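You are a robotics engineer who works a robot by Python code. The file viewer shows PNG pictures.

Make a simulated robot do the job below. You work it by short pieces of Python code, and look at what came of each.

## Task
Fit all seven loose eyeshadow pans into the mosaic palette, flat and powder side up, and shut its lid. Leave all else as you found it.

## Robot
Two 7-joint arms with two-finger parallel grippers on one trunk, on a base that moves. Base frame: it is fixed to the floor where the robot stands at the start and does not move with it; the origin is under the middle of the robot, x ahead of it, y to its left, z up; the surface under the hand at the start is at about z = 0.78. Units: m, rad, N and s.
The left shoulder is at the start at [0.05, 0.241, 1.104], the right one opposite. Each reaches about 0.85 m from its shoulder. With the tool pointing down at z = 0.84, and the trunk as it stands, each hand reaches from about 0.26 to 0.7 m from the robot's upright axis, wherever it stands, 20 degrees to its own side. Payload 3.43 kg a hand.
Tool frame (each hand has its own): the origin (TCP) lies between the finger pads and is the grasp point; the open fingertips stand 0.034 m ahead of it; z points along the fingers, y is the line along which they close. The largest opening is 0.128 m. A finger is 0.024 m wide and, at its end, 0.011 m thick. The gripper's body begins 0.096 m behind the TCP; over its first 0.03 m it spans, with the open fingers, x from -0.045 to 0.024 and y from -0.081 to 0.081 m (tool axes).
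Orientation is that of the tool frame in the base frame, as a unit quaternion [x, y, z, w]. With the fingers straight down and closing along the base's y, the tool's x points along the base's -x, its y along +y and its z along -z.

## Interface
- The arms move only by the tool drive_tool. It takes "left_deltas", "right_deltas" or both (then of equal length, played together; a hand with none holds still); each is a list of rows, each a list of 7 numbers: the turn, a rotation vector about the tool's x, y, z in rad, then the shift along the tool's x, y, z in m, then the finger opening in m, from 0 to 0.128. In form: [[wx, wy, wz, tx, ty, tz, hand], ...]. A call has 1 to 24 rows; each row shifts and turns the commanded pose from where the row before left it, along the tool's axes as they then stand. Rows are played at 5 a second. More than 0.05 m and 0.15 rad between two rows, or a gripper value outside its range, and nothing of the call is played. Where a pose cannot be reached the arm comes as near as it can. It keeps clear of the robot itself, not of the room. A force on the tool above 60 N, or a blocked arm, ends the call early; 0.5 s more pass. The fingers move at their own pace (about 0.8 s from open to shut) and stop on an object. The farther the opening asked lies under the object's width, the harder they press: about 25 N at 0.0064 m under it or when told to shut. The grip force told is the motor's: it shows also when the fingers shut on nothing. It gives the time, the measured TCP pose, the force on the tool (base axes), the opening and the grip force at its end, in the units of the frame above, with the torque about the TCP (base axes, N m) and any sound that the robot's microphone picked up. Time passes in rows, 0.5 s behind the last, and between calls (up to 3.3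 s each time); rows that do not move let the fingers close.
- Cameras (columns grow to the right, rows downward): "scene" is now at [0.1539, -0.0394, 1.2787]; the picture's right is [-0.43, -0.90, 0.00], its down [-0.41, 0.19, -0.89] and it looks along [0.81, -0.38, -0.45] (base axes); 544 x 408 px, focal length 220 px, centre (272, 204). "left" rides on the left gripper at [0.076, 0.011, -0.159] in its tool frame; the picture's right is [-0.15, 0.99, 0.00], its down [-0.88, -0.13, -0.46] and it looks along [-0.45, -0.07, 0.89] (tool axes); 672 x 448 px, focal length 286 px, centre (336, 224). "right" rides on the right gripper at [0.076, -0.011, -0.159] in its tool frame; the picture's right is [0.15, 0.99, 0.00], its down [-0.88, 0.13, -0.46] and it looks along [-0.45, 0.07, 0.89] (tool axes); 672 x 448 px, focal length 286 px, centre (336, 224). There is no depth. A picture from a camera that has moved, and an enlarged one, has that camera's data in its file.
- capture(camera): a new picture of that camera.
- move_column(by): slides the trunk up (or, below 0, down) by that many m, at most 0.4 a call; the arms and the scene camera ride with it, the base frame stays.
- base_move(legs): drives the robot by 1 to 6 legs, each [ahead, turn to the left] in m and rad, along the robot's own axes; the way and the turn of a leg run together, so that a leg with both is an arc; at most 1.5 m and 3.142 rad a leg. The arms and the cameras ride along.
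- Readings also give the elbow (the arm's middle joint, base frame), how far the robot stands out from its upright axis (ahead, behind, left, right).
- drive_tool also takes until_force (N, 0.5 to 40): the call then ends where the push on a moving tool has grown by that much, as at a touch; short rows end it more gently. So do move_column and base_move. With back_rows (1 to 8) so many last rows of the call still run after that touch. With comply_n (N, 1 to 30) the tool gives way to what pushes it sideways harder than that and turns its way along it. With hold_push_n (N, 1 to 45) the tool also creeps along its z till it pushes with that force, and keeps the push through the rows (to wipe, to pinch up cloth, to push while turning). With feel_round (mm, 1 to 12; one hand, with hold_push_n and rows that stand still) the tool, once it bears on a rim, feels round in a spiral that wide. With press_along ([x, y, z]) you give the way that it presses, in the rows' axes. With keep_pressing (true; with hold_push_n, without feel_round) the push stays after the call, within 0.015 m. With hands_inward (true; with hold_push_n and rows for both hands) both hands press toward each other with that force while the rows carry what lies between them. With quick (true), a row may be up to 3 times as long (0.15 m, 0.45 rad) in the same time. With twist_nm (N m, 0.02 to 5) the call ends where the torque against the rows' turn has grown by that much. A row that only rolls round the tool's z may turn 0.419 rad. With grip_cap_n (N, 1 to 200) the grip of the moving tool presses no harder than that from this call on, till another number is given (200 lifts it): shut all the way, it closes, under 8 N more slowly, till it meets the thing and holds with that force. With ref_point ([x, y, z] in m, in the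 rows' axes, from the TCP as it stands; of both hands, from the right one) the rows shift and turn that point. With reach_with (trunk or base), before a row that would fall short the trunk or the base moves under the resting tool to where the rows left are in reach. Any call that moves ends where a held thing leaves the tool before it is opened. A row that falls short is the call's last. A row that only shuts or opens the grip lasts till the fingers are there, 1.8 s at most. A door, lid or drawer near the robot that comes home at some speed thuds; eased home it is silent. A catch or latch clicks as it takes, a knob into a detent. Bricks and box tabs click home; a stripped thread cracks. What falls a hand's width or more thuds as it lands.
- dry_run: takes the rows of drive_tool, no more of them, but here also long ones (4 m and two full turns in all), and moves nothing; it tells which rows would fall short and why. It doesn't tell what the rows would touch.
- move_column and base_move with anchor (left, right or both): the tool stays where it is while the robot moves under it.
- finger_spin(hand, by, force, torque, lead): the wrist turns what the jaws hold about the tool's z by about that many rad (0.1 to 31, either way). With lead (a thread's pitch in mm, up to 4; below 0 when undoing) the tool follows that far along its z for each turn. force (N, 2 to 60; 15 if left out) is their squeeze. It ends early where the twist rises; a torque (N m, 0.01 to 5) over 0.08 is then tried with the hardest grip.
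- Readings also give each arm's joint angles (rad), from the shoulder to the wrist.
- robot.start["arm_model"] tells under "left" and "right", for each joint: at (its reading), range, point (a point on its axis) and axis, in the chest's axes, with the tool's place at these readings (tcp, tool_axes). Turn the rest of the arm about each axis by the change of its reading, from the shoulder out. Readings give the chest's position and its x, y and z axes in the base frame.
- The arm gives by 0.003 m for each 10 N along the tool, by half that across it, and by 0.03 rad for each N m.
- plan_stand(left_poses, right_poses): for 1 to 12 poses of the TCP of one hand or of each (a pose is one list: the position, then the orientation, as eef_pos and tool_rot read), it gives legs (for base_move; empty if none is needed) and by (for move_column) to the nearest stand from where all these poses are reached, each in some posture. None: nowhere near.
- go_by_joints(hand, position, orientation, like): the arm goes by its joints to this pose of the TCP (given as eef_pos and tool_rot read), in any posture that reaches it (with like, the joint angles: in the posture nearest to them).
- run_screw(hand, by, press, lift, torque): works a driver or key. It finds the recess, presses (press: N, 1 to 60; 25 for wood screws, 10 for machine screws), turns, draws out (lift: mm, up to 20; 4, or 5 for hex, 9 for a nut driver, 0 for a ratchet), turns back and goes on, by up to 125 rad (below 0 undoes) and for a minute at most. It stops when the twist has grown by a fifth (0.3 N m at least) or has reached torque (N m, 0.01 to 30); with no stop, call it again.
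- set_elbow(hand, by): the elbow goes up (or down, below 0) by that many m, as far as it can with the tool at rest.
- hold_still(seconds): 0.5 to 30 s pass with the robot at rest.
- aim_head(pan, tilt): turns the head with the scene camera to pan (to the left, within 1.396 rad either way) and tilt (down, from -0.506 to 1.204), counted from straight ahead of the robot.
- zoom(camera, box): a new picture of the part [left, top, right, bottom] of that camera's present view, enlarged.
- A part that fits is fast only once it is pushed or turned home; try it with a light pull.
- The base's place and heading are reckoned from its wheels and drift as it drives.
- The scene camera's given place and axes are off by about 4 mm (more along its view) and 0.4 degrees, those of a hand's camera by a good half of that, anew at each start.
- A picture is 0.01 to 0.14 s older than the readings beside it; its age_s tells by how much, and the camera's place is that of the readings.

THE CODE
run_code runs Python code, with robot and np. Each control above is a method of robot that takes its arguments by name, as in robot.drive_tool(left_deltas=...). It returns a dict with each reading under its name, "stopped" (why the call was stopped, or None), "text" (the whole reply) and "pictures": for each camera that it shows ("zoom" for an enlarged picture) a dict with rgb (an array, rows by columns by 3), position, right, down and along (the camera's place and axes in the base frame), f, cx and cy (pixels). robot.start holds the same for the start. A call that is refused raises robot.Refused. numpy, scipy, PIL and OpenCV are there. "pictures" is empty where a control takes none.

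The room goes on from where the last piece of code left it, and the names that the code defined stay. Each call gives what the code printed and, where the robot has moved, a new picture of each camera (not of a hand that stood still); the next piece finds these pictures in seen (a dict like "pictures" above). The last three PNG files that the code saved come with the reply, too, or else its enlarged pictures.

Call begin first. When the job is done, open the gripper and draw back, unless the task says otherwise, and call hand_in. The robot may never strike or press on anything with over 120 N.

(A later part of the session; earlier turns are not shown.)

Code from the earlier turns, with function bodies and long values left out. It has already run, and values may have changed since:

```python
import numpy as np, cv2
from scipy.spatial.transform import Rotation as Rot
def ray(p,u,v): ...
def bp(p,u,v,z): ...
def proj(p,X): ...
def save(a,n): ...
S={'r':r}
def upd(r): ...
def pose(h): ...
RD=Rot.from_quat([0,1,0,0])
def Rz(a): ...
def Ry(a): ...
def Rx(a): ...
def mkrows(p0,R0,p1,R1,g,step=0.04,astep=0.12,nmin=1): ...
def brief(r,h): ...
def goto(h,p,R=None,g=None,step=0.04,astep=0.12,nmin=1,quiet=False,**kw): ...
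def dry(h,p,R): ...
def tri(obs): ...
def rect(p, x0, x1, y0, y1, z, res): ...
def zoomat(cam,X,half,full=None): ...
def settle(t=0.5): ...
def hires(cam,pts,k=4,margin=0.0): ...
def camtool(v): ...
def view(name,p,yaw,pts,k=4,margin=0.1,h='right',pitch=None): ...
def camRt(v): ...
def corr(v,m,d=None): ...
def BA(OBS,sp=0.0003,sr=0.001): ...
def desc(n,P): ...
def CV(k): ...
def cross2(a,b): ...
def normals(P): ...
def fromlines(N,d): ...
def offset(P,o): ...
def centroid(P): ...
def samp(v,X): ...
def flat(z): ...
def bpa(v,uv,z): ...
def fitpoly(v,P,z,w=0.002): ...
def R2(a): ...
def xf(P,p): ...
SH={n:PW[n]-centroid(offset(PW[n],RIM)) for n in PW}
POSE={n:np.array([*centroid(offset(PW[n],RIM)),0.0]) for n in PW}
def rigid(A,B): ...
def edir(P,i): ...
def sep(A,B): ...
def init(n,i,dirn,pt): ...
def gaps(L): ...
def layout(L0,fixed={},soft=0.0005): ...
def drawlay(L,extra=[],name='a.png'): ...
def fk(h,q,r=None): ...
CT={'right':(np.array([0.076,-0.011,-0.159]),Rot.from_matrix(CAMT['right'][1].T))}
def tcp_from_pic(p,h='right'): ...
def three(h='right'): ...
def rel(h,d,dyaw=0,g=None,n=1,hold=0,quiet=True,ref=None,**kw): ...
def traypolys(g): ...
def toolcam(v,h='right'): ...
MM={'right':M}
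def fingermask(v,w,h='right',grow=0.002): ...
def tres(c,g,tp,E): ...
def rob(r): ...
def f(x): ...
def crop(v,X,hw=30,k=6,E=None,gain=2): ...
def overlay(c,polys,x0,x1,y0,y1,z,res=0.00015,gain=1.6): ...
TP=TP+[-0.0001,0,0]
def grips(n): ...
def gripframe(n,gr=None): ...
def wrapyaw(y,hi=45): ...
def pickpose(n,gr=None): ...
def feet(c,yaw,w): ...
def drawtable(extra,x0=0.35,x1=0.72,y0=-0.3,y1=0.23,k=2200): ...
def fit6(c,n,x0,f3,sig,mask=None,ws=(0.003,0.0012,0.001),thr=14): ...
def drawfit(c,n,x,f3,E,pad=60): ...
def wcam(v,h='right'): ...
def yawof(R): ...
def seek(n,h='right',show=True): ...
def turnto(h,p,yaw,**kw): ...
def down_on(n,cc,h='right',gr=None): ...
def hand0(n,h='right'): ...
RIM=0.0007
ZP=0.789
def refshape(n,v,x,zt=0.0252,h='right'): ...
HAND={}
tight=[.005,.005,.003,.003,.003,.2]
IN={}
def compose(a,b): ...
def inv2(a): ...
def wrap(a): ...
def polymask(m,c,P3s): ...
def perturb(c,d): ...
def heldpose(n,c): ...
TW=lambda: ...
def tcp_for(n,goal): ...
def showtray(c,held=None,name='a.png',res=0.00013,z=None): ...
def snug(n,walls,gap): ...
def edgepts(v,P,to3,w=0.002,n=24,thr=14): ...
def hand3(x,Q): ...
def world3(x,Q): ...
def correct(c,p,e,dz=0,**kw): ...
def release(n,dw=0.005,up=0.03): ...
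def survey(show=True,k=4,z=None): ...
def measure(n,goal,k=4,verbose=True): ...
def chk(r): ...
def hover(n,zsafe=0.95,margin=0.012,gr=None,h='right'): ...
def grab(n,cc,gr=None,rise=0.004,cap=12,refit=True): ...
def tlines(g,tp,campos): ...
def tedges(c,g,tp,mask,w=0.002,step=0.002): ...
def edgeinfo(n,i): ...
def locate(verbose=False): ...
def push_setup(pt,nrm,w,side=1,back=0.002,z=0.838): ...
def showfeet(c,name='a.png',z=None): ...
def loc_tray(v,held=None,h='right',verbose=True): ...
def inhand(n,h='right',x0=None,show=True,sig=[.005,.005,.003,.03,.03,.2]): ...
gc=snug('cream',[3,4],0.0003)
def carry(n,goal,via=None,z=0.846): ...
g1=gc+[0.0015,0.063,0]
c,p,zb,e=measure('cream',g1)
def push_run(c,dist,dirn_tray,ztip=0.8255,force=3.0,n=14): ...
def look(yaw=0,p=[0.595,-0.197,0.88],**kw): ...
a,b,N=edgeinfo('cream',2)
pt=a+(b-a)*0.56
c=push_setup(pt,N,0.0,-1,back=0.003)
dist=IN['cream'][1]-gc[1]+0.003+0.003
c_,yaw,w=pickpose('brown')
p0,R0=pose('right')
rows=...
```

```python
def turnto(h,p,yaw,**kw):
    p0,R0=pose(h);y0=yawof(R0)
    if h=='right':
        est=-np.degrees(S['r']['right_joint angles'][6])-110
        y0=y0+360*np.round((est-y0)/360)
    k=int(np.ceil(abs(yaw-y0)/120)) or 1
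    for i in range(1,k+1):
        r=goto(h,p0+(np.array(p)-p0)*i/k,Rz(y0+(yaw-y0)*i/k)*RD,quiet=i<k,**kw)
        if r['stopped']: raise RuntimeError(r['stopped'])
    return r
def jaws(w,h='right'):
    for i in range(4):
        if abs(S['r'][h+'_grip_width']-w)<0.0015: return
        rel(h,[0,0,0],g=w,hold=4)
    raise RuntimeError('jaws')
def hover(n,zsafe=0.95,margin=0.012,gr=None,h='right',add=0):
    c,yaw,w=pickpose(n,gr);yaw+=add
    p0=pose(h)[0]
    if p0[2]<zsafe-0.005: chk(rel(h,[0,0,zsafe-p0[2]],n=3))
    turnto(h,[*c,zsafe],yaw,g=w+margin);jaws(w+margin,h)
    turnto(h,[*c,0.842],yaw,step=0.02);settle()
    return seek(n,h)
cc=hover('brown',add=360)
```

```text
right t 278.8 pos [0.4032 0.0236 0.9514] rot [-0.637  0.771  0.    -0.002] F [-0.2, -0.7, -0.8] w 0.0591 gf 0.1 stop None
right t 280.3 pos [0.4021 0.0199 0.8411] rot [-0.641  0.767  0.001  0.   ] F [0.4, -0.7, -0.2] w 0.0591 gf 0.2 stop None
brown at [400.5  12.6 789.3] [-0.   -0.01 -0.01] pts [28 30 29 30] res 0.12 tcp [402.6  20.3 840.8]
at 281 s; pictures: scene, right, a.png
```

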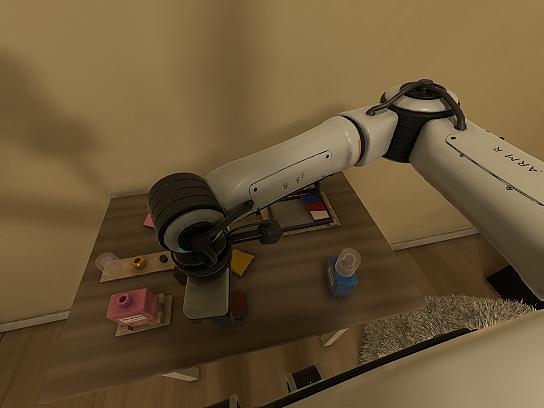

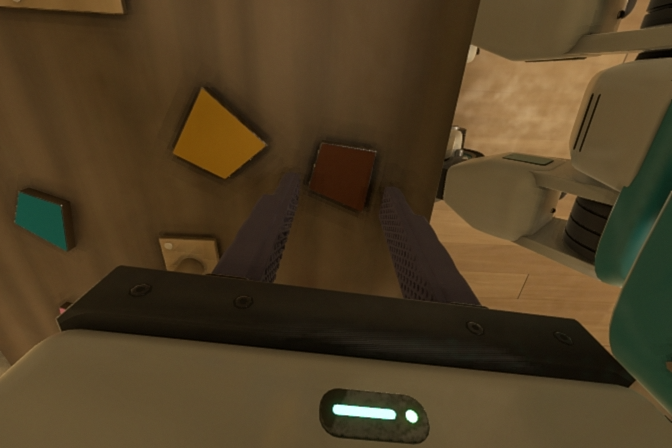

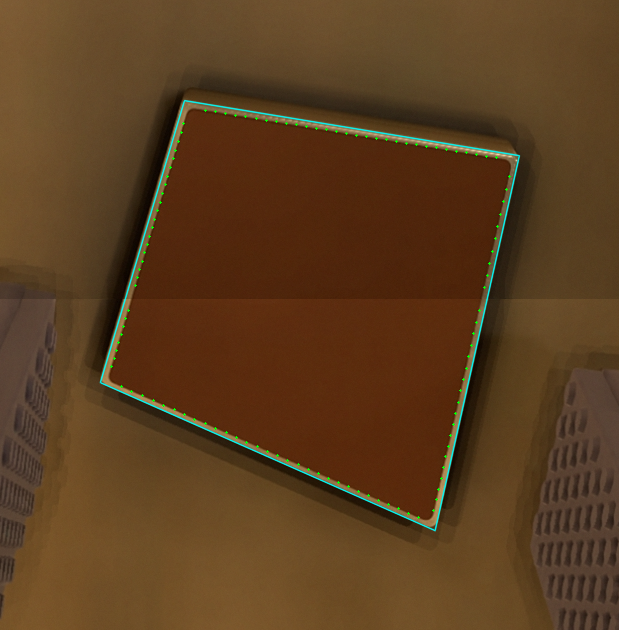

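```python
grab('brown',cc)
```

```text
right t 284.6 pos [0.4042 0.0169 0.8134] rot [-0.638  0.77   0.001  0.   ] F [-0.1, -0.3, 0.2] w 0.0591 gf 0.0 stop stopped in row 11 (right hand): the force on the tool changed by as much as was asked; the commanded pose now lies on the row's line, as far along as the tool got
on table [ 6.09  2.31 25.2 ] [  0.01   0.02 -79.27] 0.15074998262173087 [30 30 28 27]
shape change mm [[-0.03, 0.05], [0.03, 0.04], [-0.09, 0.03], [0.09, -0.13]]
brown area -1814 <0: 97.5> 36.2 <1: 98.8> 39.7 <2: 89.9> 48.9 <3: 73.8> 47.0
brown in hand [ 6.13  2.29 25.12] [  0.01   0.02 -79.26] pts [30 30 27 26] res 0.06 w 0.0591 0.0
  grip centre in tool [-1.9 -0.2 25.1] yaw off -0.1
brown in hand [ 8.66  2.52 28.8 ] [  0.     0.   -79.28] pts [30 23 30 30] res 0.07 w 0.0591 0.0
right t 288.5 pos [0.4053 0.0214 0.8177] rot [-0.635  0.773  0.002  0.001] F [-0.4, -0.1, -0.1] w 0.0459 gf 11.7 stop None
brown in hand [ 8.67  1.8  28.96] [ -0.04   0.01 -78.9 ] pts [27 22 13 30] res 0.07 w 0.0459 11.7
brown in hand [ 8.68  1.79 28.95] [  0.04   0.03 -78.93] pts [27 26 12 29] res 0.07 w 0.0459 12.4
at 291 s; pictures: scene, right, b.png
```

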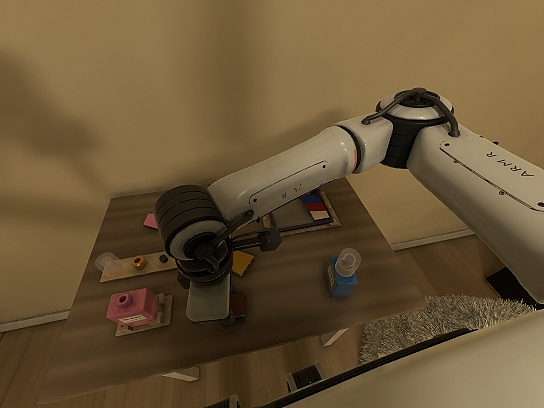

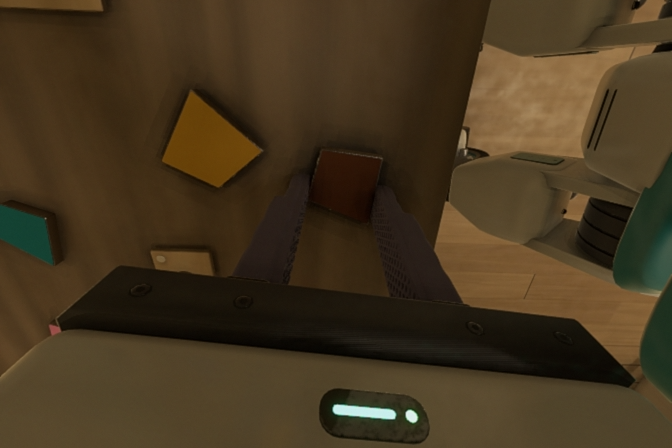

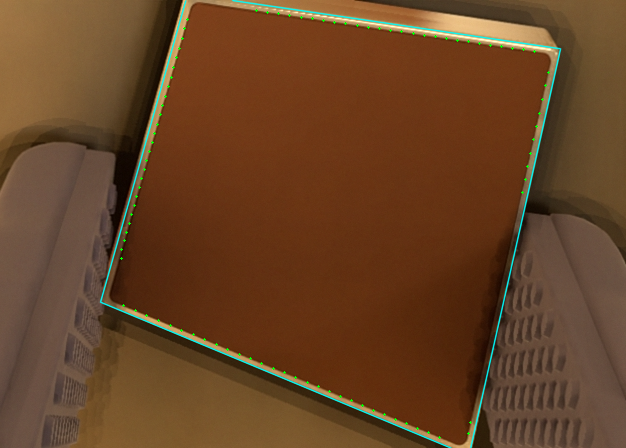

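```python
def inhand(n,h='right',x0=None,show=True,sig=[.005,.005,.003,.03,.03,.2]):
    if x0 is None: x0=HAND[n]
    p,R=pose(h);v=hires(h,p+R.apply(hand3(x0,offset(SH[n],0.004))),6);tc=toolcam(v,h)
    gw=0.003 if (n in('cream','pink','yellow') and S['r'][h+'_grasp_force']>3) else 0.0003
    x,E,e=fit6(tc,n,x0,hand3,sig,fingermask(v,S['r'][h+'_grip_width'],h,gw),ws=(0.003,0.0012,0.001))
    print(n,'in hand',(x[:3]*1000).round(2),np.degrees(x[3:]).round(2),'pts',np.bincount(E[:,0].astype(int)),'res',round(e,2),'w',S['r'][h+'_grip_width'],S['r'][h+'_grasp_force'])
    HAND[n]=x
    if show: save(drawfit(tc,n,x,hand3,E,100),'b.png')
    return x
gbr=snug('brown',[0,4],0.0000);g1=gbr+[0.002,-0.002,0]
c,p,zb,e=carry('brown',g1)
correct(c,p,e,dz=0.010-zb,n=3,hold=2);c,p,zb,e=measure('brown',g1)
if np.abs(e[:2]).max()>0.001: correct(c,p,e*0.7,n=1,hold=2);c,p,zb,e=measure('brown',g1,verbose=False)
r=rel('right',[0,0,0.003-zb],n=6,hold=2,until_force=2.0,quiet=False);c,p,zb,e=measure('brown',gbr,verbose=False)
if zb<0.0045:
    correct(c,p,e*[.9,.9,1],n=4,hold=2,until_force=2.0,quiet=False);c,p,zb,e=measure('brown',gbr)
showtray(c,'brown')
```

```text
right t 295.5 pos [0.404  0.0199 0.8322] rot [ 0.039  0.999  0.001 -0.001] F [-0.6, -0.6, -1.3] w 0.0459 gf 12.0 stop None
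right t 301.1 pos [ 0.5785 -0.1493  0.8449] rot [ 0.047  0.999 -0.001  0.003] F [-0.5, -0.3, -1.1] w 0.0459 gf 11.9 stop None
brown in hand [ 8.89  1.71 28.71] [  0.24  -0.75 -78.96] pts [24 30 14 30] res 0.11 w 0.0459 11.1
  loc [ 0.4 -0.1  1.7 -1.7  1.   0.3 -0.9  0.5] [(0, 15, -0.06), (1, 32, -0.15), (4, 62, -0.1), (5, 13, -0.15), (7, 47, -0.02), (9, 32, 0.08), (11, 76, 0.01), (12, 124, 0.02)]
  brown err to goal mm [ 1.81 -0.56] deg 0.46 bottom above floor 18.65 tcp [ 576.9 -148.2  844.5] {'w0': 1.26, 'w4': 0.08}
  loc [ 0.4 -0.8  0.1 -0.6  0.7  0.8 -0.9  0.5] [(0, 16, -0.04), (1, 32, -0.15), (4, 62, -0.08), (5, 11, -0.19), (7, 46, -0.01), (9, 33, 0.06), (11, 75, 0.01), (12, 123, 0.0)]
  brown err to goal mm [0.13 0.83] deg -0.07 bottom above floor 11.4 tcp [ 578.4 -149.7  837.3] {'w0': 2.83, 'w4': 1.85}
right t 304.4 pos [ 0.5809 -0.1518  0.8285] rot [ 0.042  0.999 -0.001  0.004] F [-0.1, -1.1, 0.2] w 0.0459 gf 11.9 stop None
  brown err to goal mm [-2.1   3.73] deg -0.1 bottom above floor 2.38 tcp [ 578.6 -150.6  828.3] {'w0': 3.72, 'w4': 2.06}
right t 305.8 pos [ 0.5781 -0.1463  0.8285] rot [ 0.042  0.999 -0.001  0.004] F [-0.6, -0.4, -0.5] w 0.0459 gf 11.3 stop None
  loc [ 0.4 -0.3  0.4 -0.9 -0.1 -0.1 -0.6  0.1] [(0, 20, -0.01), (1, 30, -0.09), (4, 36, -0.2), (5, 15, -0.2), (7, 46, -0.03), (9, 29, 0.09), (11, 75, 0.03), (12, 123, -0.01)]
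  brown err to goal mm [ 0.32 -0.02] deg -0.07 bottom above floor 3.19 tcp [ 576.5 -146.6  829.1] {'w0': -0.02, 'w4': -0.35}
at 306 s; pictures: scene, right, a.png
```

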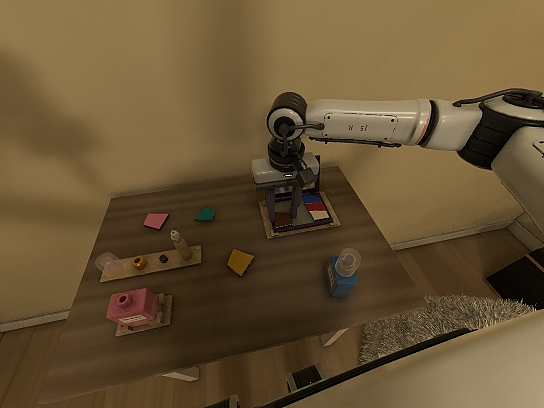

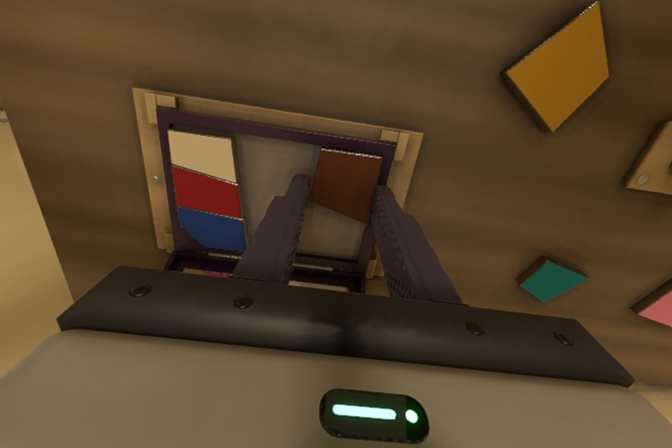

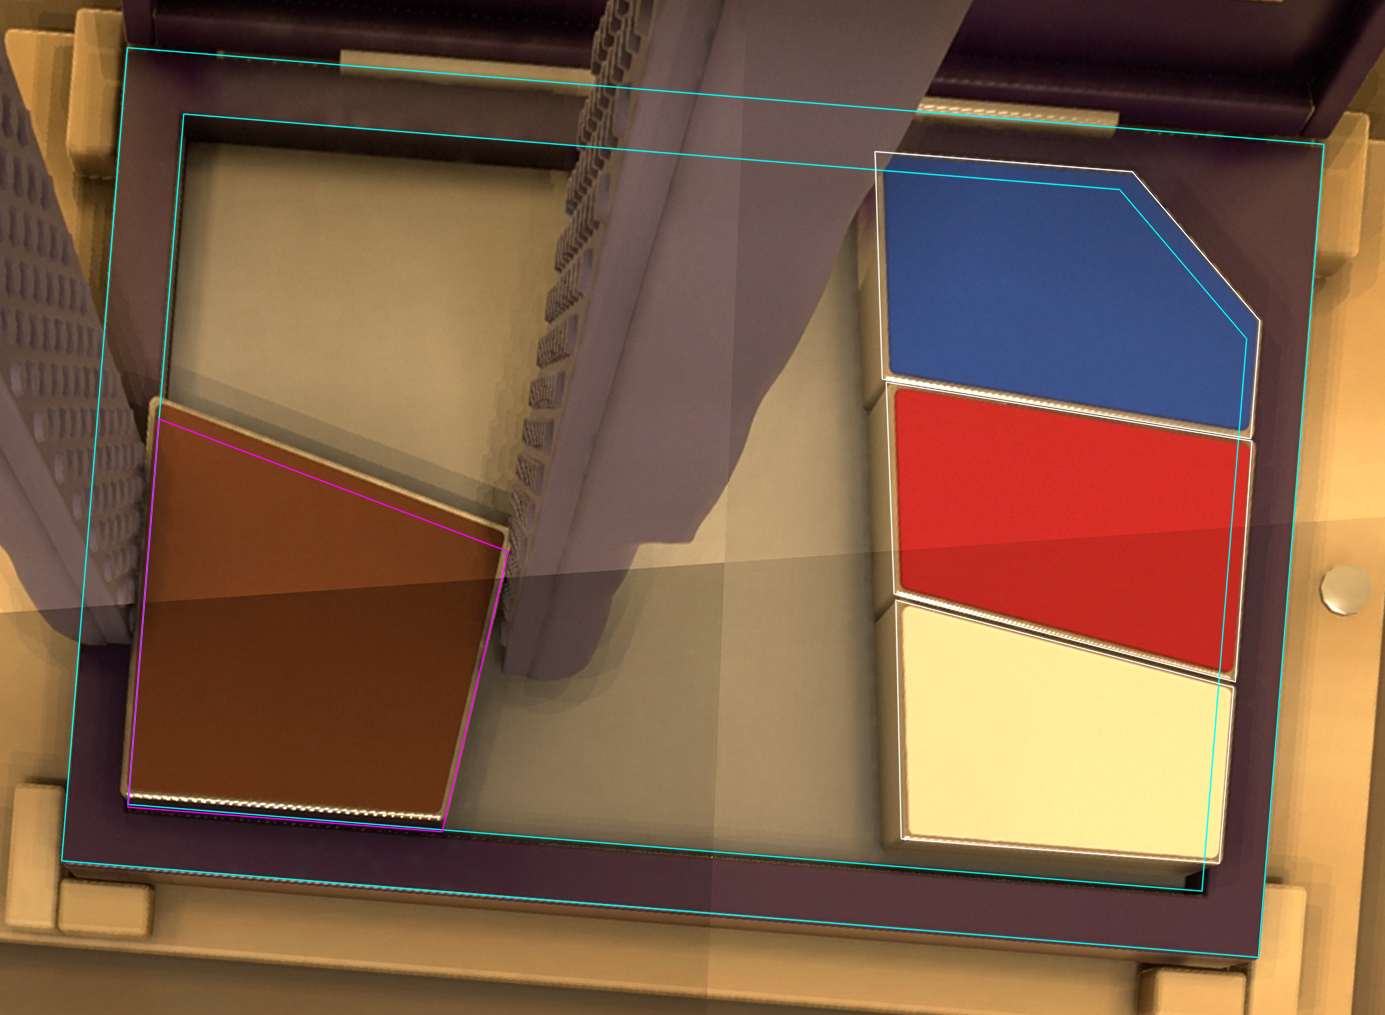

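```python
release('brown');look();
```

```text
right t 307.4 pos [ 0.5774 -0.1468  0.8282] rot [ 0.041  0.999 -0.001  0.002] F [-0.5, -0.2, 0.6] w 0.051 gf 0.0 stop None
right t 308.9 pos [ 0.5779 -0.1467  0.8585] rot [ 0.041  0.999 -0.001  0.002] F [0.0, -0.3, 0.1] w 0.051 gf 0.0 stop None
right t 310.0 pos [ 0.5948 -0.1978  0.8809] rot [ 0.     1.    -0.002 -0.002] F [0.6, 0.0, -0.1] w 0.128 gf 0.0 stop None
  loc [ 0.  -0.2 -0.   0.8 -0.2 -0.3 -0.6 -0.3] [(0, 22, 0.15), (1, 56, 0.03), (5, 46, -0.05), (7, 33, -0.04), (9, 47, 0.0), (11, 52, 0.02), (12, 120, 0.01)]
  blue top z 797.0 tilt [-0.   0.5] res 0.08 0.12 pts [30 30 30 30 30] moved [-0.16  0.03] -0.1
  red top z 797.4 tilt [-0.9  1.9] res 0.13 0.37 pts [30 27 30 27] moved [-0.15  0.1 ] -0.08
  cream top z 798.4 tilt [ 0.9 -0.5] res 0.11 0.4 pts [30 30 30 30] moved [-0.14  0.15] -0.06
  brown top z 798.5 tilt [ 0.2 -0.7] res 0.07 0.66 pts [27 30 29 30] moved [ 0.5  -0.13] -0.03
{('blue', 'w1'): -0.15, ('blue', 'w2'): -0.21, ('blue', 'w3'): 0.1, ('blue', 'red'): 0.26, ('red', 'w3'): -0.38, ('red', 'cream'): 0.72, ('cream', 'w3'): -0.2, ('cream', 'w4'): 2.77, ('brown', 'w0'): 0.12, ('brown', 'w4'): 0.16}
at 310 s; pictures: scene, right, a.png
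```

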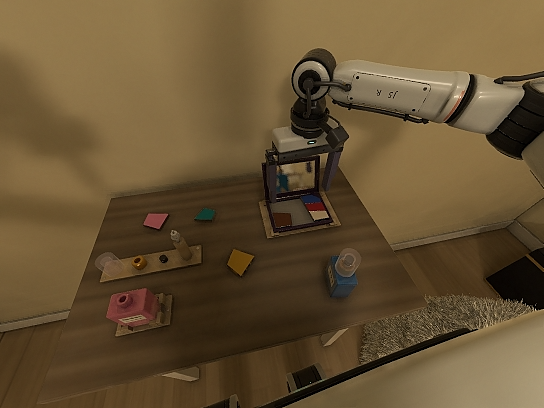

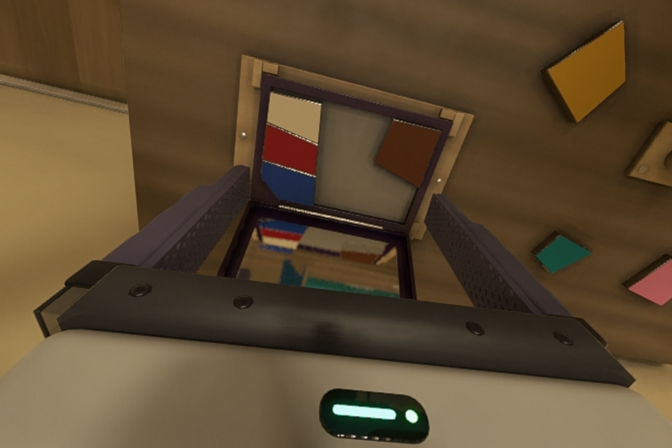

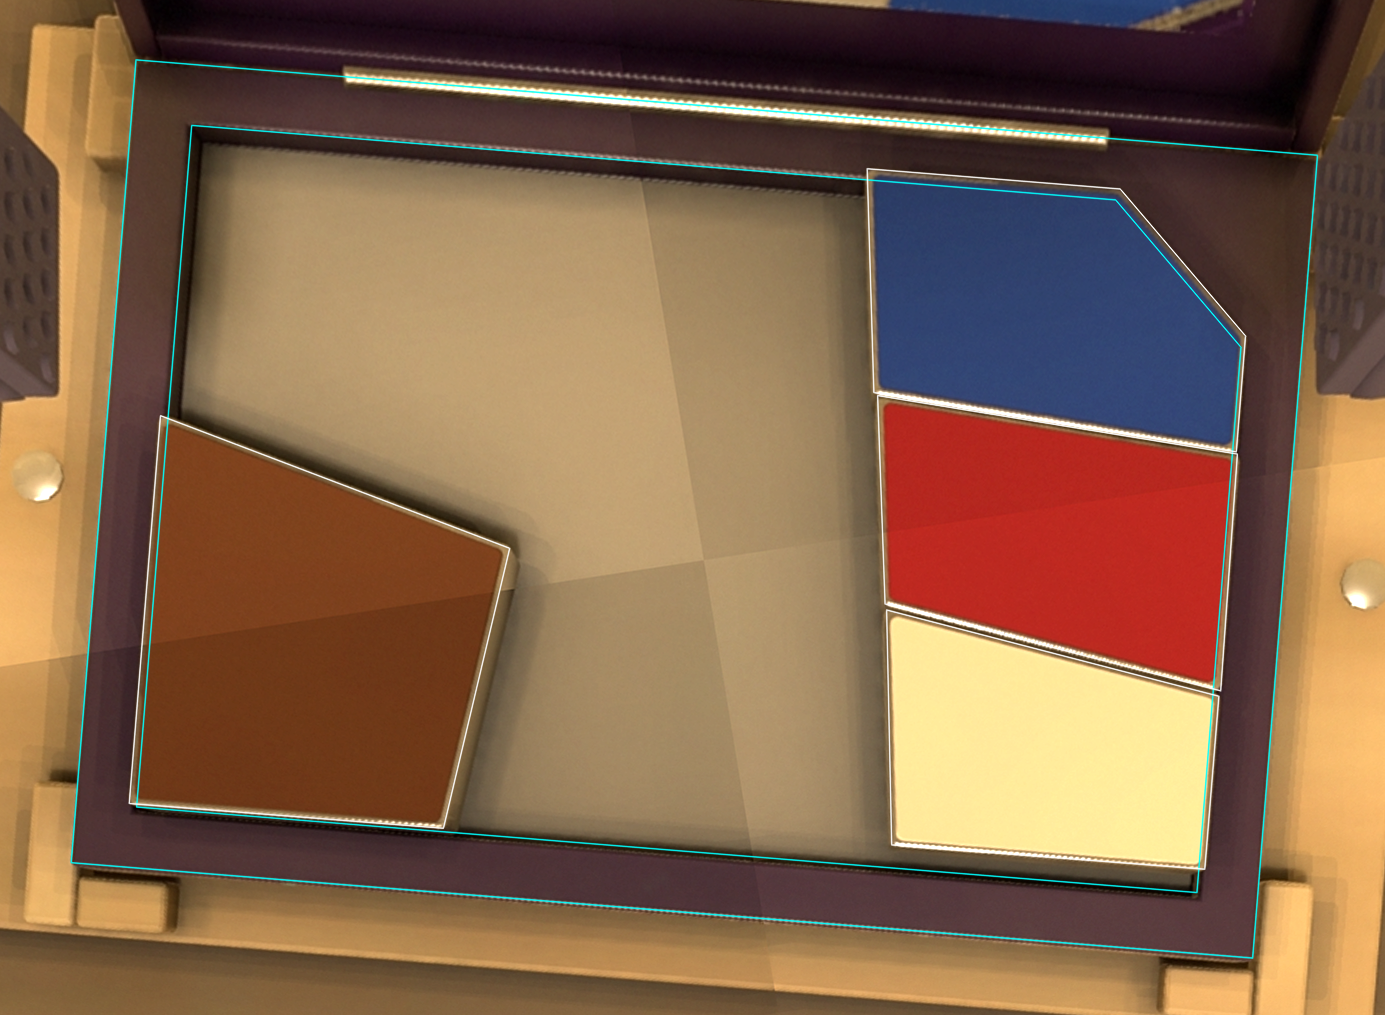

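```python
rel('right',[0,0,0.09],n=3)
goto('right',[0.52,-0.33,0.98],RD,g=0.06)
POSE['pink'][:2]+=[0.0005,0.0005]
c_,yaw,w=pickpose('pink');print(c_,yaw,w)
p0,R0=pose('left');Rp=Rz(yaw)*RD
A=np.array([*c_,0.96]);B=np.array([*c_,0.815]);C=np.array([0.60,-0.02,0.83])
rows=mkrows(p0,R0,A,Rp,0.07,0.08,0.25)+mkrows(A,Rp,B,Rp,0.07,0.05,0.25)+mkrows(B,Rp,C,Rz(-13)*RD,0.07,0.05,0.25)
print(robot.dry_run(left_deltas=rows)['text'])
pl=robot.capture(camera='left')['pictures']['left'];pl['tp'],pl['tR']=pose('left');print(camtool(pl))
CT['left']=(np.array([0.076,0.011,-0.159]),Rot.from_matrix(camtool(pl)[1].T));MM['left']=np.zeros(6)
```

```text
right t 312.9 pos [ 0.5188 -0.3329  0.9792] rot [-0.001  1.     0.001  0.   ] F [-0.8, -1.6, -0.9] w 0.107 gf 0.0 stop None
[0.678 0.168] -26.32855529760866 0.05426777715171115
every row is in reach
(array([ 0.076 ,  0.0124, -0.1604]), array([[-0.1461,  0.9892, -0.002 ],
       [-0.8804, -0.1309, -0.456 ],
       [-0.4513, -0.0649,  0.89  ]]))
at 313 s; pictures: scene, right
```

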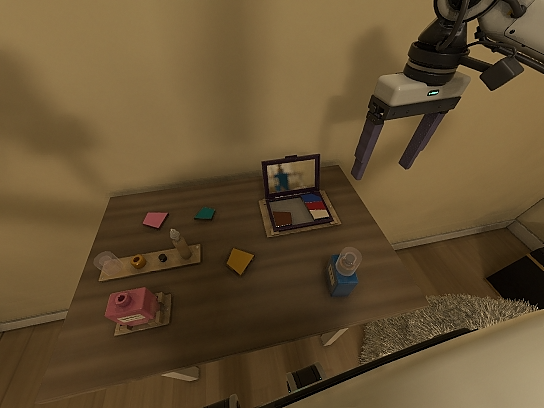

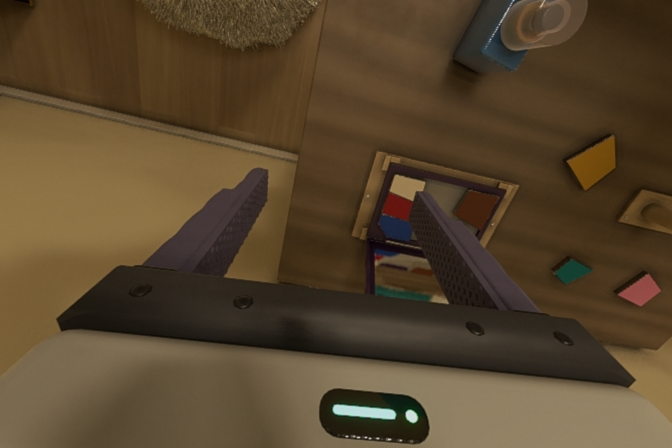

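```python
goto('left',[*c_,0.97],Rp,g=0.072,grip_cap_n=12);jaws(0.072,'left')
goto('left',[*c_,0.842],Rp,step=0.02);settle()
tp,tR=pose('left')
v=hires('left',[tp+[0,0,-0.04]],4,0.05);tc=toolcam(v,'left');w=S['r']['left_grip_width']
im=np.clip(v['rgb']*1.5,0,255).astype(np.uint8)
for u in proj(tc,np.array([[sx*0.012,sy*w/2,0.034] for sy in(-1,1) for sx in (1,-1)])): cv2.circle(im,(int(u[0]),int(u[1])),2,(0,255,0),-1);print(u)
cl=wcam(v,'left')
cv2.polylines(im,[np.round(proj(cl,flat(ZP)(xf(offset(SH['pink'],RIM),POSE['pink'])))).astype(np.int32)],True,(0,255,255),1)
save(im,'a.png')
```

```text
left t 317.0 pos [0.6792 0.1647 0.968 ] rot [ 0.227  0.974 -0.001 -0.004] F [-0.6, 0.5, -0.4] w 0.0718 gf 0.1 stop None
left t 318.9 pos [0.6757 0.1729 0.844 ] rot [ 0.227  0.974 -0.001  0.003] F [0.0, 1.2, 0.3] w 0.0718 gf 0.1 stop None
[473.8374 480.7099]
[503.1416 600.5914]
[877.0979 423.3446]
[886.2399 548.8474]
at 319 s; pictures: scene, right, left, a.png
```

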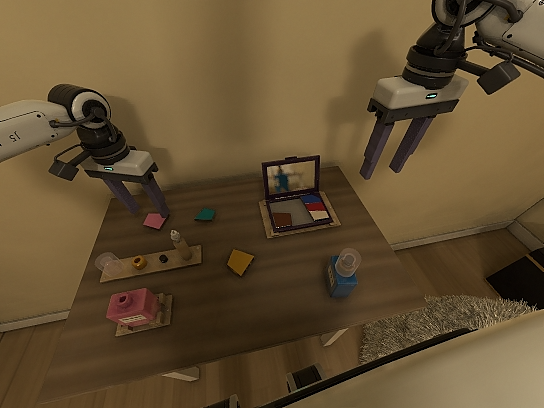

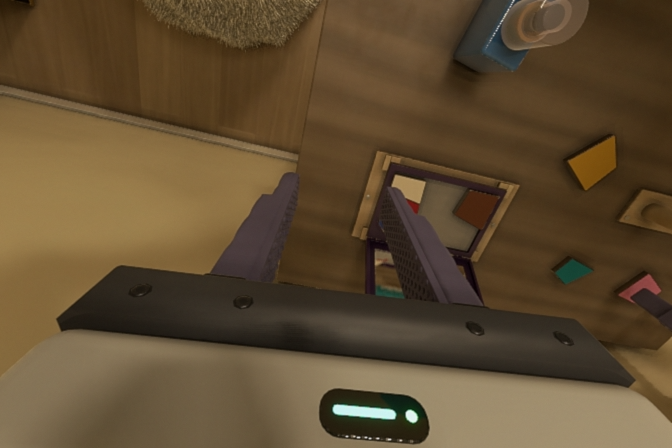

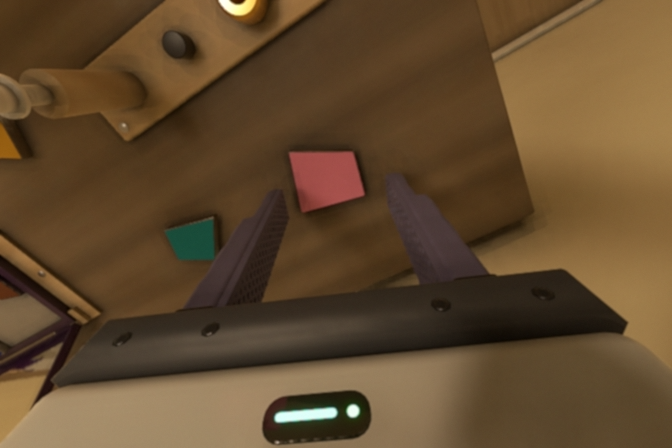

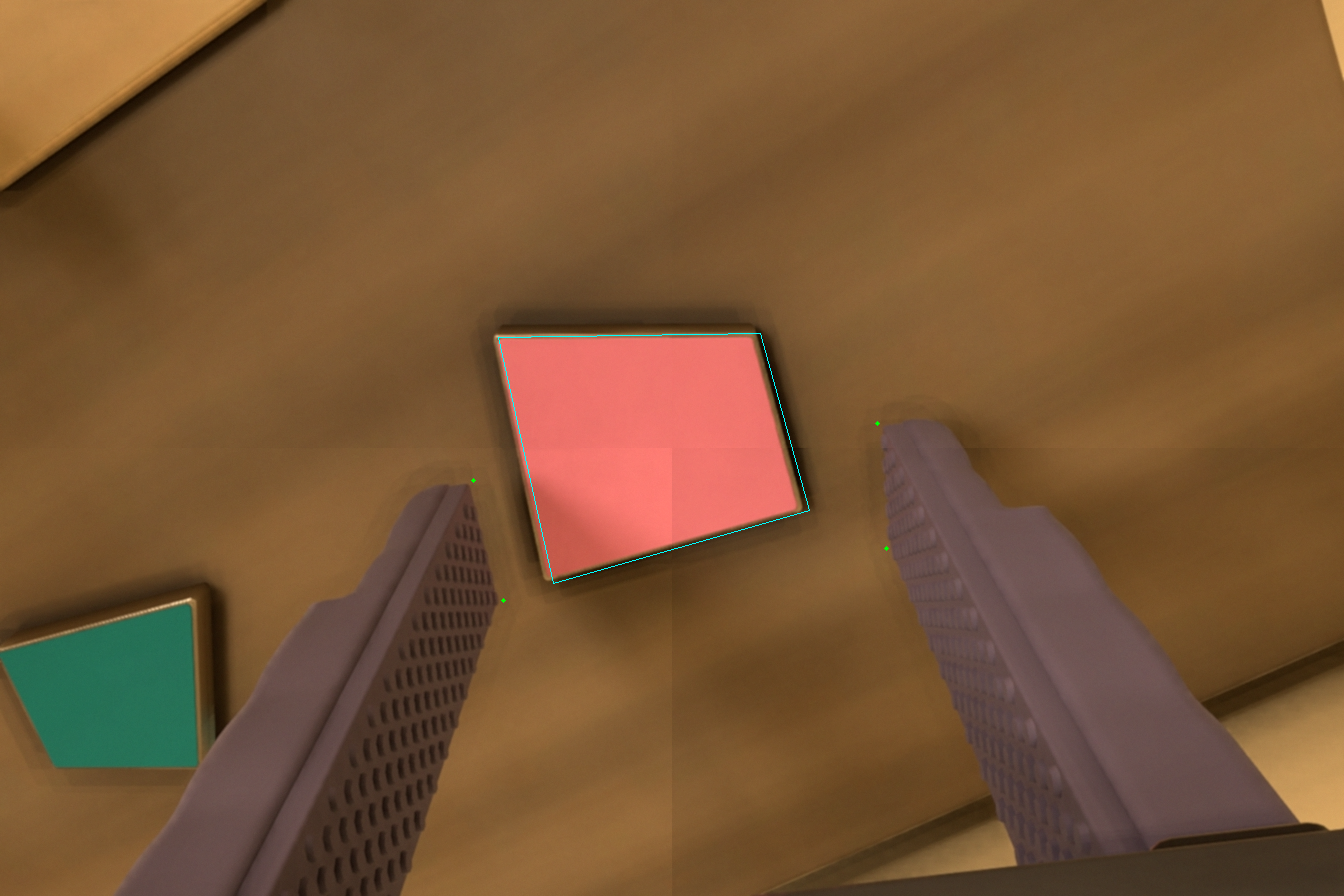

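```python
GRL=(1,-0.0115)
cc=seek('pink','left',show=False)
r=down_on('pink',cc,'left',gr=GRL)
assert r['stopped'] and pose('left')[0][2]<0.817
x=inhand('pink','left',x0=hand0('pink','left'),sig=tight,show=False)
c,yaw,w=gripframe('pink',GRL);q=hand3(x,c[None])[0];print(q)
d=pose('left')[1].apply([q[0],q[1],0]);d[2]=0.002
rel('left',d,dyaw=np.degrees(wrap(x[5]+yaw)),n=2,hold=2)
x=inhand('pink','left',x0=np.array([*(x[:2]-q[:2]),x[2]+0.002,0,0,-yaw]),sig=tight,show=False)
rel('left',[0,0,0],g=0.0,hold=8,grip_cap_n=12,quiet=False);inhand('pink','left',show=False)
chk(rel('left',[0,0,0.006],n=3,hold=2));settle(2);inhand('pink','left')
```

```text
pink at [666.6 169.1 788.7] [-0.01 -0.04 -0.51] pts [30 29 30 28] res 0.22 tcp [675.2 173.1 845.1]
left t 323.4 pos [0.6814 0.1636 0.8144] rot [0.23  0.973 0.    0.003] F [-0.9, -0.7, -0.3] w 0.0718 gf 0.0 stop stopped in row 11 (left hand): the force on the tool changed by as much as was asked; the commanded pose now lies on the row's line, as far along as the tool got
pink in hand [13.55 -2.29 26.42] [-0.01 -0.01 26.33] pts [30 29 30 28] res 0.2 w 0.0718 0.1
[0.0021 0.0005 0.0264]
pink in hand [12.48 -2.29 28.49] [-0.01 -0.01 26.29] pts [30 29 30 28] res 0.24 w 0.0718 0.1
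left t 328.0 pos [0.6799 0.1642 0.8159] rot [ 0.231  0.973 -0.001  0.003] F [-0.3, -1.1, 0.1] w 0.0537 gf 12.6 stop None
pink in hand [12.76 -2.74 28.38] [ 0.13  0.05 25.87] pts [27 12 30 12] res 0.14 w 0.0537 12.6
pink in hand [12.76 -2.76 28.41] [ 0.13 -0.   25.86] pts [27 12 30 12] res 0.13 w 0.0537 12.5
at 331 s; pictures: scene, left, b.png
```

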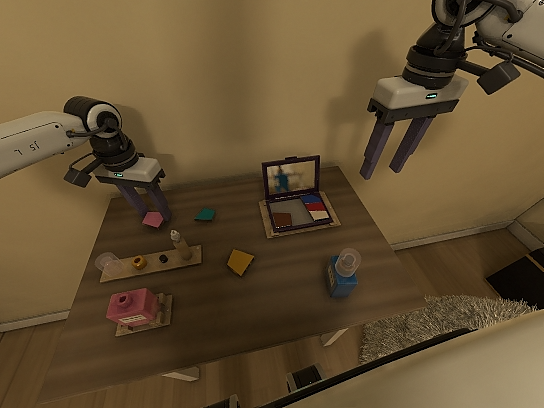

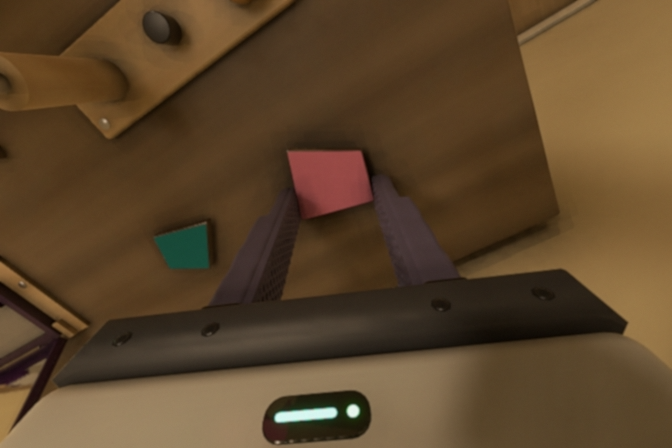

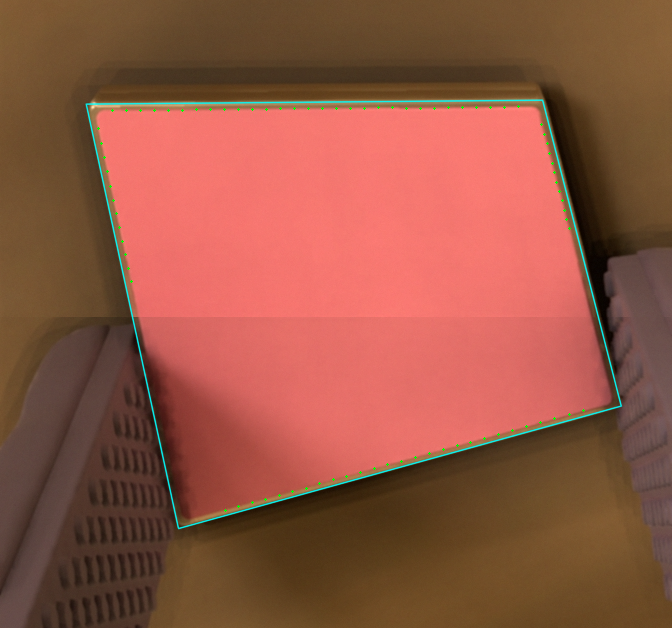

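```python
chk(rel('left',[0,0,0.832-pose('left')[0][2]],n=3))
chk(goto('left',[0.645,0.06,0.832],Rz(-20)*RD,step=0.012))
chk(goto('left',[0.595,-0.03,0.832],Rz(-13)*RD,step=0.012));settle()
x=inhand('pink','left',show=False)
r=rel('left',[0,0,-0.02],n=14,until_force=2.0,quiet=False);settle()
assert r['stopped']
p,R=pose('left');POSE['pink']=rigid(SH['pink'],(p+R.apply(hand3(x,SH['pink'])))[:,:2]);print(POSE['pink'])
rel('left',[0,0,0],g=0.064,hold=4)
chk(rel('left',[0,0,0.16],n=8))
goto('left',[0.45,0.30,1.05],RD)
```

```text
left t 334.5 pos [0.6431 0.0632 0.8299] rot [0.177 0.984 0.003 0.005] F [0.2, -0.5, -0.4] w 0.0537 gf 11.8 stop None
left t 336.8 pos [ 0.5982 -0.0301  0.8319] rot [ 0.114  0.993  0.002 -0.004] F [-0.2, -0.3, -0.5] w 0.0537 gf 11.8 stop None
pink in hand [12.81 -2.7  28.31] [ 0.3   0.15 25.83] pts [27 12 30 12] res 0.12 w 0.0537 11.9
left t 340.4 pos [ 0.5958 -0.032   0.8167] rot [ 0.115  0.993  0.001 -0.004] F [-0.5, -0.4, -0.2] w 0.0537 gf 12.5 stop stopped in row 13 (left hand): the force on the tool changed by as much as was asked; the commanded pose now lies on the row's line, as far along as the tool got
[ 0.5825 -0.0317  0.2202]
left t 346.7 pos [0.4553 0.2999 1.0469] rot [ 0.001  1.    -0.001  0.   ] F [-0.4, 0.7, -0.4] w 0.0644 gf 0.0 stop None
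at 347 s; pictures: scene, left, 645_zoom.png, 646_zoom.png
```

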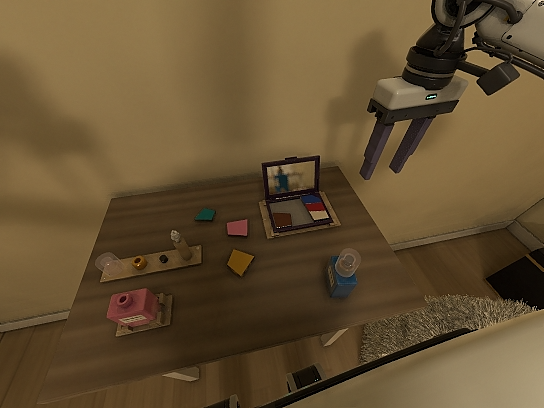

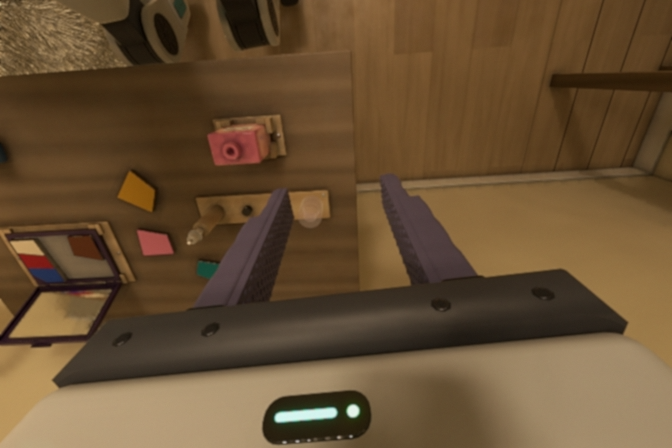

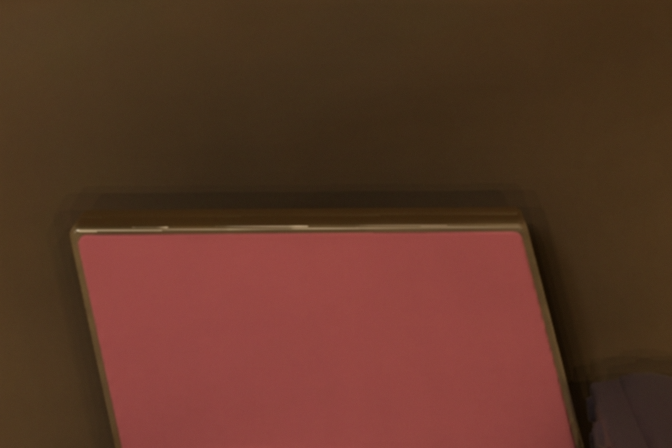

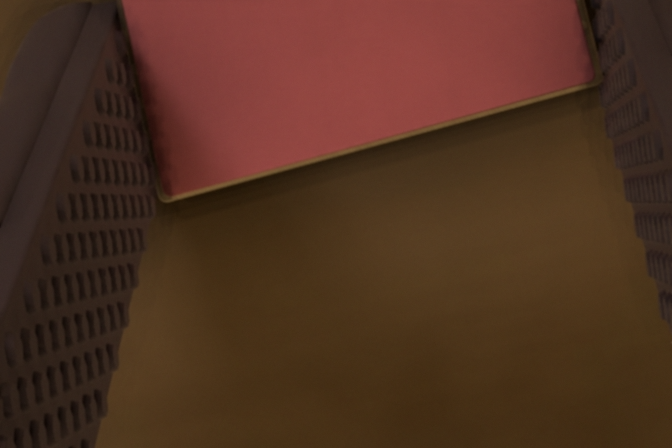

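```python
cc=hover('pink')
assert abs(POSE['pink'][0]-0.5825)<0.004
grab('pink',cc)
```

```text
right t 348.8 pos [ 0.5938 -0.0292  0.9495] rot [ 0.119  0.993 -0.003 -0.001] F [0.0, 0.3, -0.5] w 0.0659 gf 0.0 stop None
right t 350.5 pos [ 0.5923 -0.0354  0.8419] rot [0.119 0.993 0.003 0.   ] F [-0.2, -0.5, -0.1] w 0.0659 gf 0.1 stop None
pink at [583.2 -31.7 787.6] [ 0.01  0.01 13.57] pts [30 29 30 29] res 0.16 tcp [592.4 -34.4 841.9]
right t 355.0 pos [ 0.5934 -0.0321  0.8152] rot [0.111 0.994 0.002 0.001] F [0.3, -0.2, -0.4] w 0.0659 gf 0.0 stop stopped in row 12 (right hand): the force on the tool changed by as much as was asked; the commanded pose now lies on the row's line, as far along as the tool got
on table [ 9.11 -3.36 26.33] [ 0.01 -0.02 26.31] 0.25230380686323034 [30 28 18 30]
shape change mm [[-0.23, -0.28], [0.01, 0.34], [0.15, 0.02], [0.08, -0.08]]
pink area -2108 <0: 90.6> 52.8 <1: 81.3> 49.6 <2: 82.3> 47.6 <3: 105.8> 35.6
pink in hand [ 9.54 -3.44 25.11] [ 0.04 -0.03 26.28] pts [30 29 30 29] res 0.12 w 0.0659 0.0
  grip centre in tool [-1.  -0.7 25.1] yaw off 0.2
pink in hand [12.48 -2.96 28.73] [-0.01  0.02 26.27] pts [30 29 30 29] res 0.13 w 0.0659 0.1
right t 359.5 pos [ 0.5961 -0.0321  0.8178] rot [0.111 0.994 0.002 0.002] F [0.7, 0.4, -0.4] w 0.0533 gf 11.3 stop None
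pink in hand [12.46 -3.2  28.85] [ 0.12 -0.08 26.1 ] pts [28 12 30 10] res 0.09 w 0.0533 11.3
pink in hand [12.47 -3.21 28.78] [ 0.17 -0.13 26.1 ] pts [28 12 30 10] res 0.09 w 0.0533 11.2
at 362 s; pictures: scene, right, a.png, b.png
```

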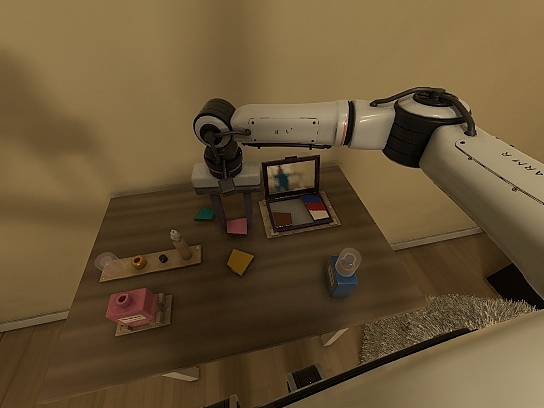

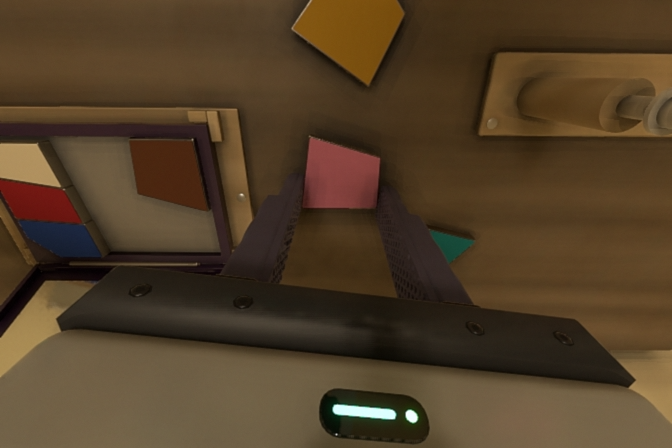

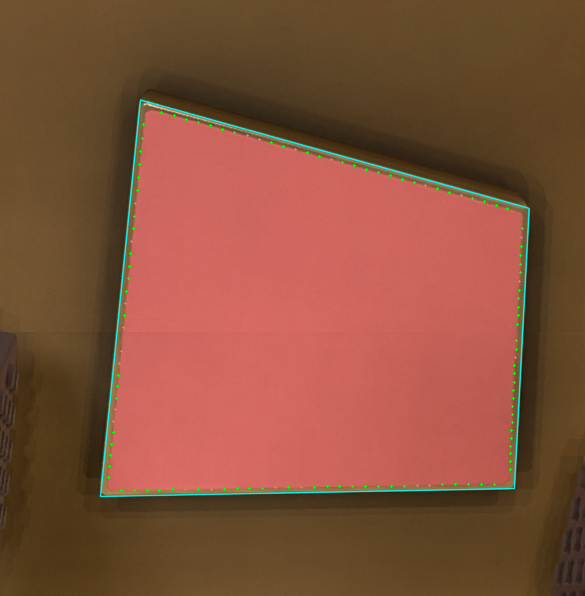

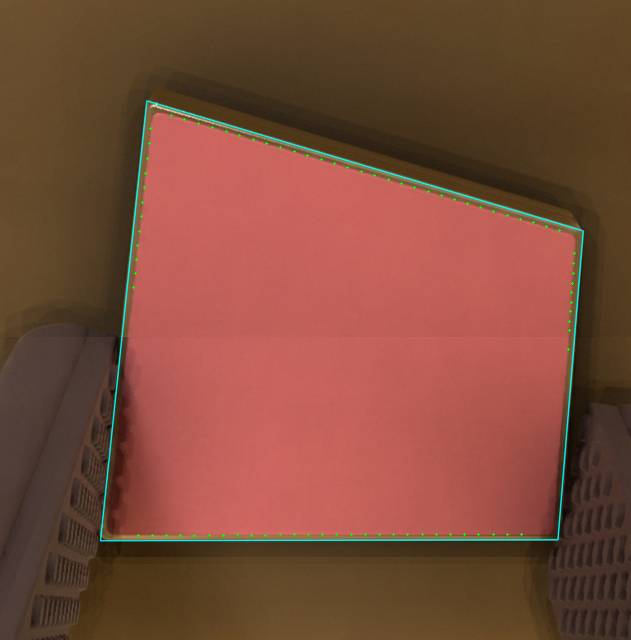

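```python
gp=snug('pink',[0,1],0.0);g1=gp+[-0.0038,-0.014,0]
t,yaw=tcp_for('pink',g1)
c,p,zb,e=carry('pink',g1+[-0.004,0,0],via=[0.59,-0.04])
c,p,zb,e=measure('pink',g1,verbose=False)
correct(c,p,e*[0.8,1,1],dz=0.012-zb,n=4,hold=2,until_force=2.5);c,p,zb,e=measure('pink',g1)
showfeet(c)
```

```text
right t 364.1 pos [ 0.5897 -0.0396  0.8328] rot [0.111 0.994 0.002 0.001] F [1.2, 0.0, -0.2] w 0.0533 gf 12.0 stop None
right t 367.7 pos [ 0.6178 -0.1678  0.8459] rot [ 0.117  0.993 -0.001 -0.002] F [-0.2, 0.1, 0.9] w 0.0533 gf 11.8 stop None
pink in hand [12.47 -3.2  28.86] [-0.05  0.02 26.16] pts [28 12 30 10] res 0.1 w 0.0533 11.3
  loc [-0.2  0.4 -1.  -0.6 -0.8 -0.2 -0.2 -0.5] [(0, 12, 0.02), (5, 44, -0.05), (7, 47, -0.08), (8, 81, 0.01), (9, 69, 0.02), (11, 76, 0.04), (12, 124, 0.0)]
  pink err to goal mm [0.24 1.25] deg 0.31 bottom above floor 20.09 tcp [ 617.1 -168.3  846. ] {'brown': -1.39}
  pink err to goal mm [4.24 1.25] deg 0.31 bottom above floor 20.09 tcp [ 617.1 -168.3  846. ] {'brown': -1.39}
  loc [ 0.1 -0.1 -2.1 -0.3  0.3  0.7 -0.3 -0.6] [(0, 14, 0.01), (5, 42, -0.06), (7, 47, -0.09), (8, 82, 0.0), (9, 69, 0.02), (11, 76, 0.04), (12, 123, 0.0)]
  pink err to goal mm [ 0.59 -1.75] deg -0.22 bottom above floor 12.8 tcp [ 621.  -165.5  838.7] {'brown': 1.27, 'w1': 4.29}
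at 370 s; pictures: scene, right, a.png
```

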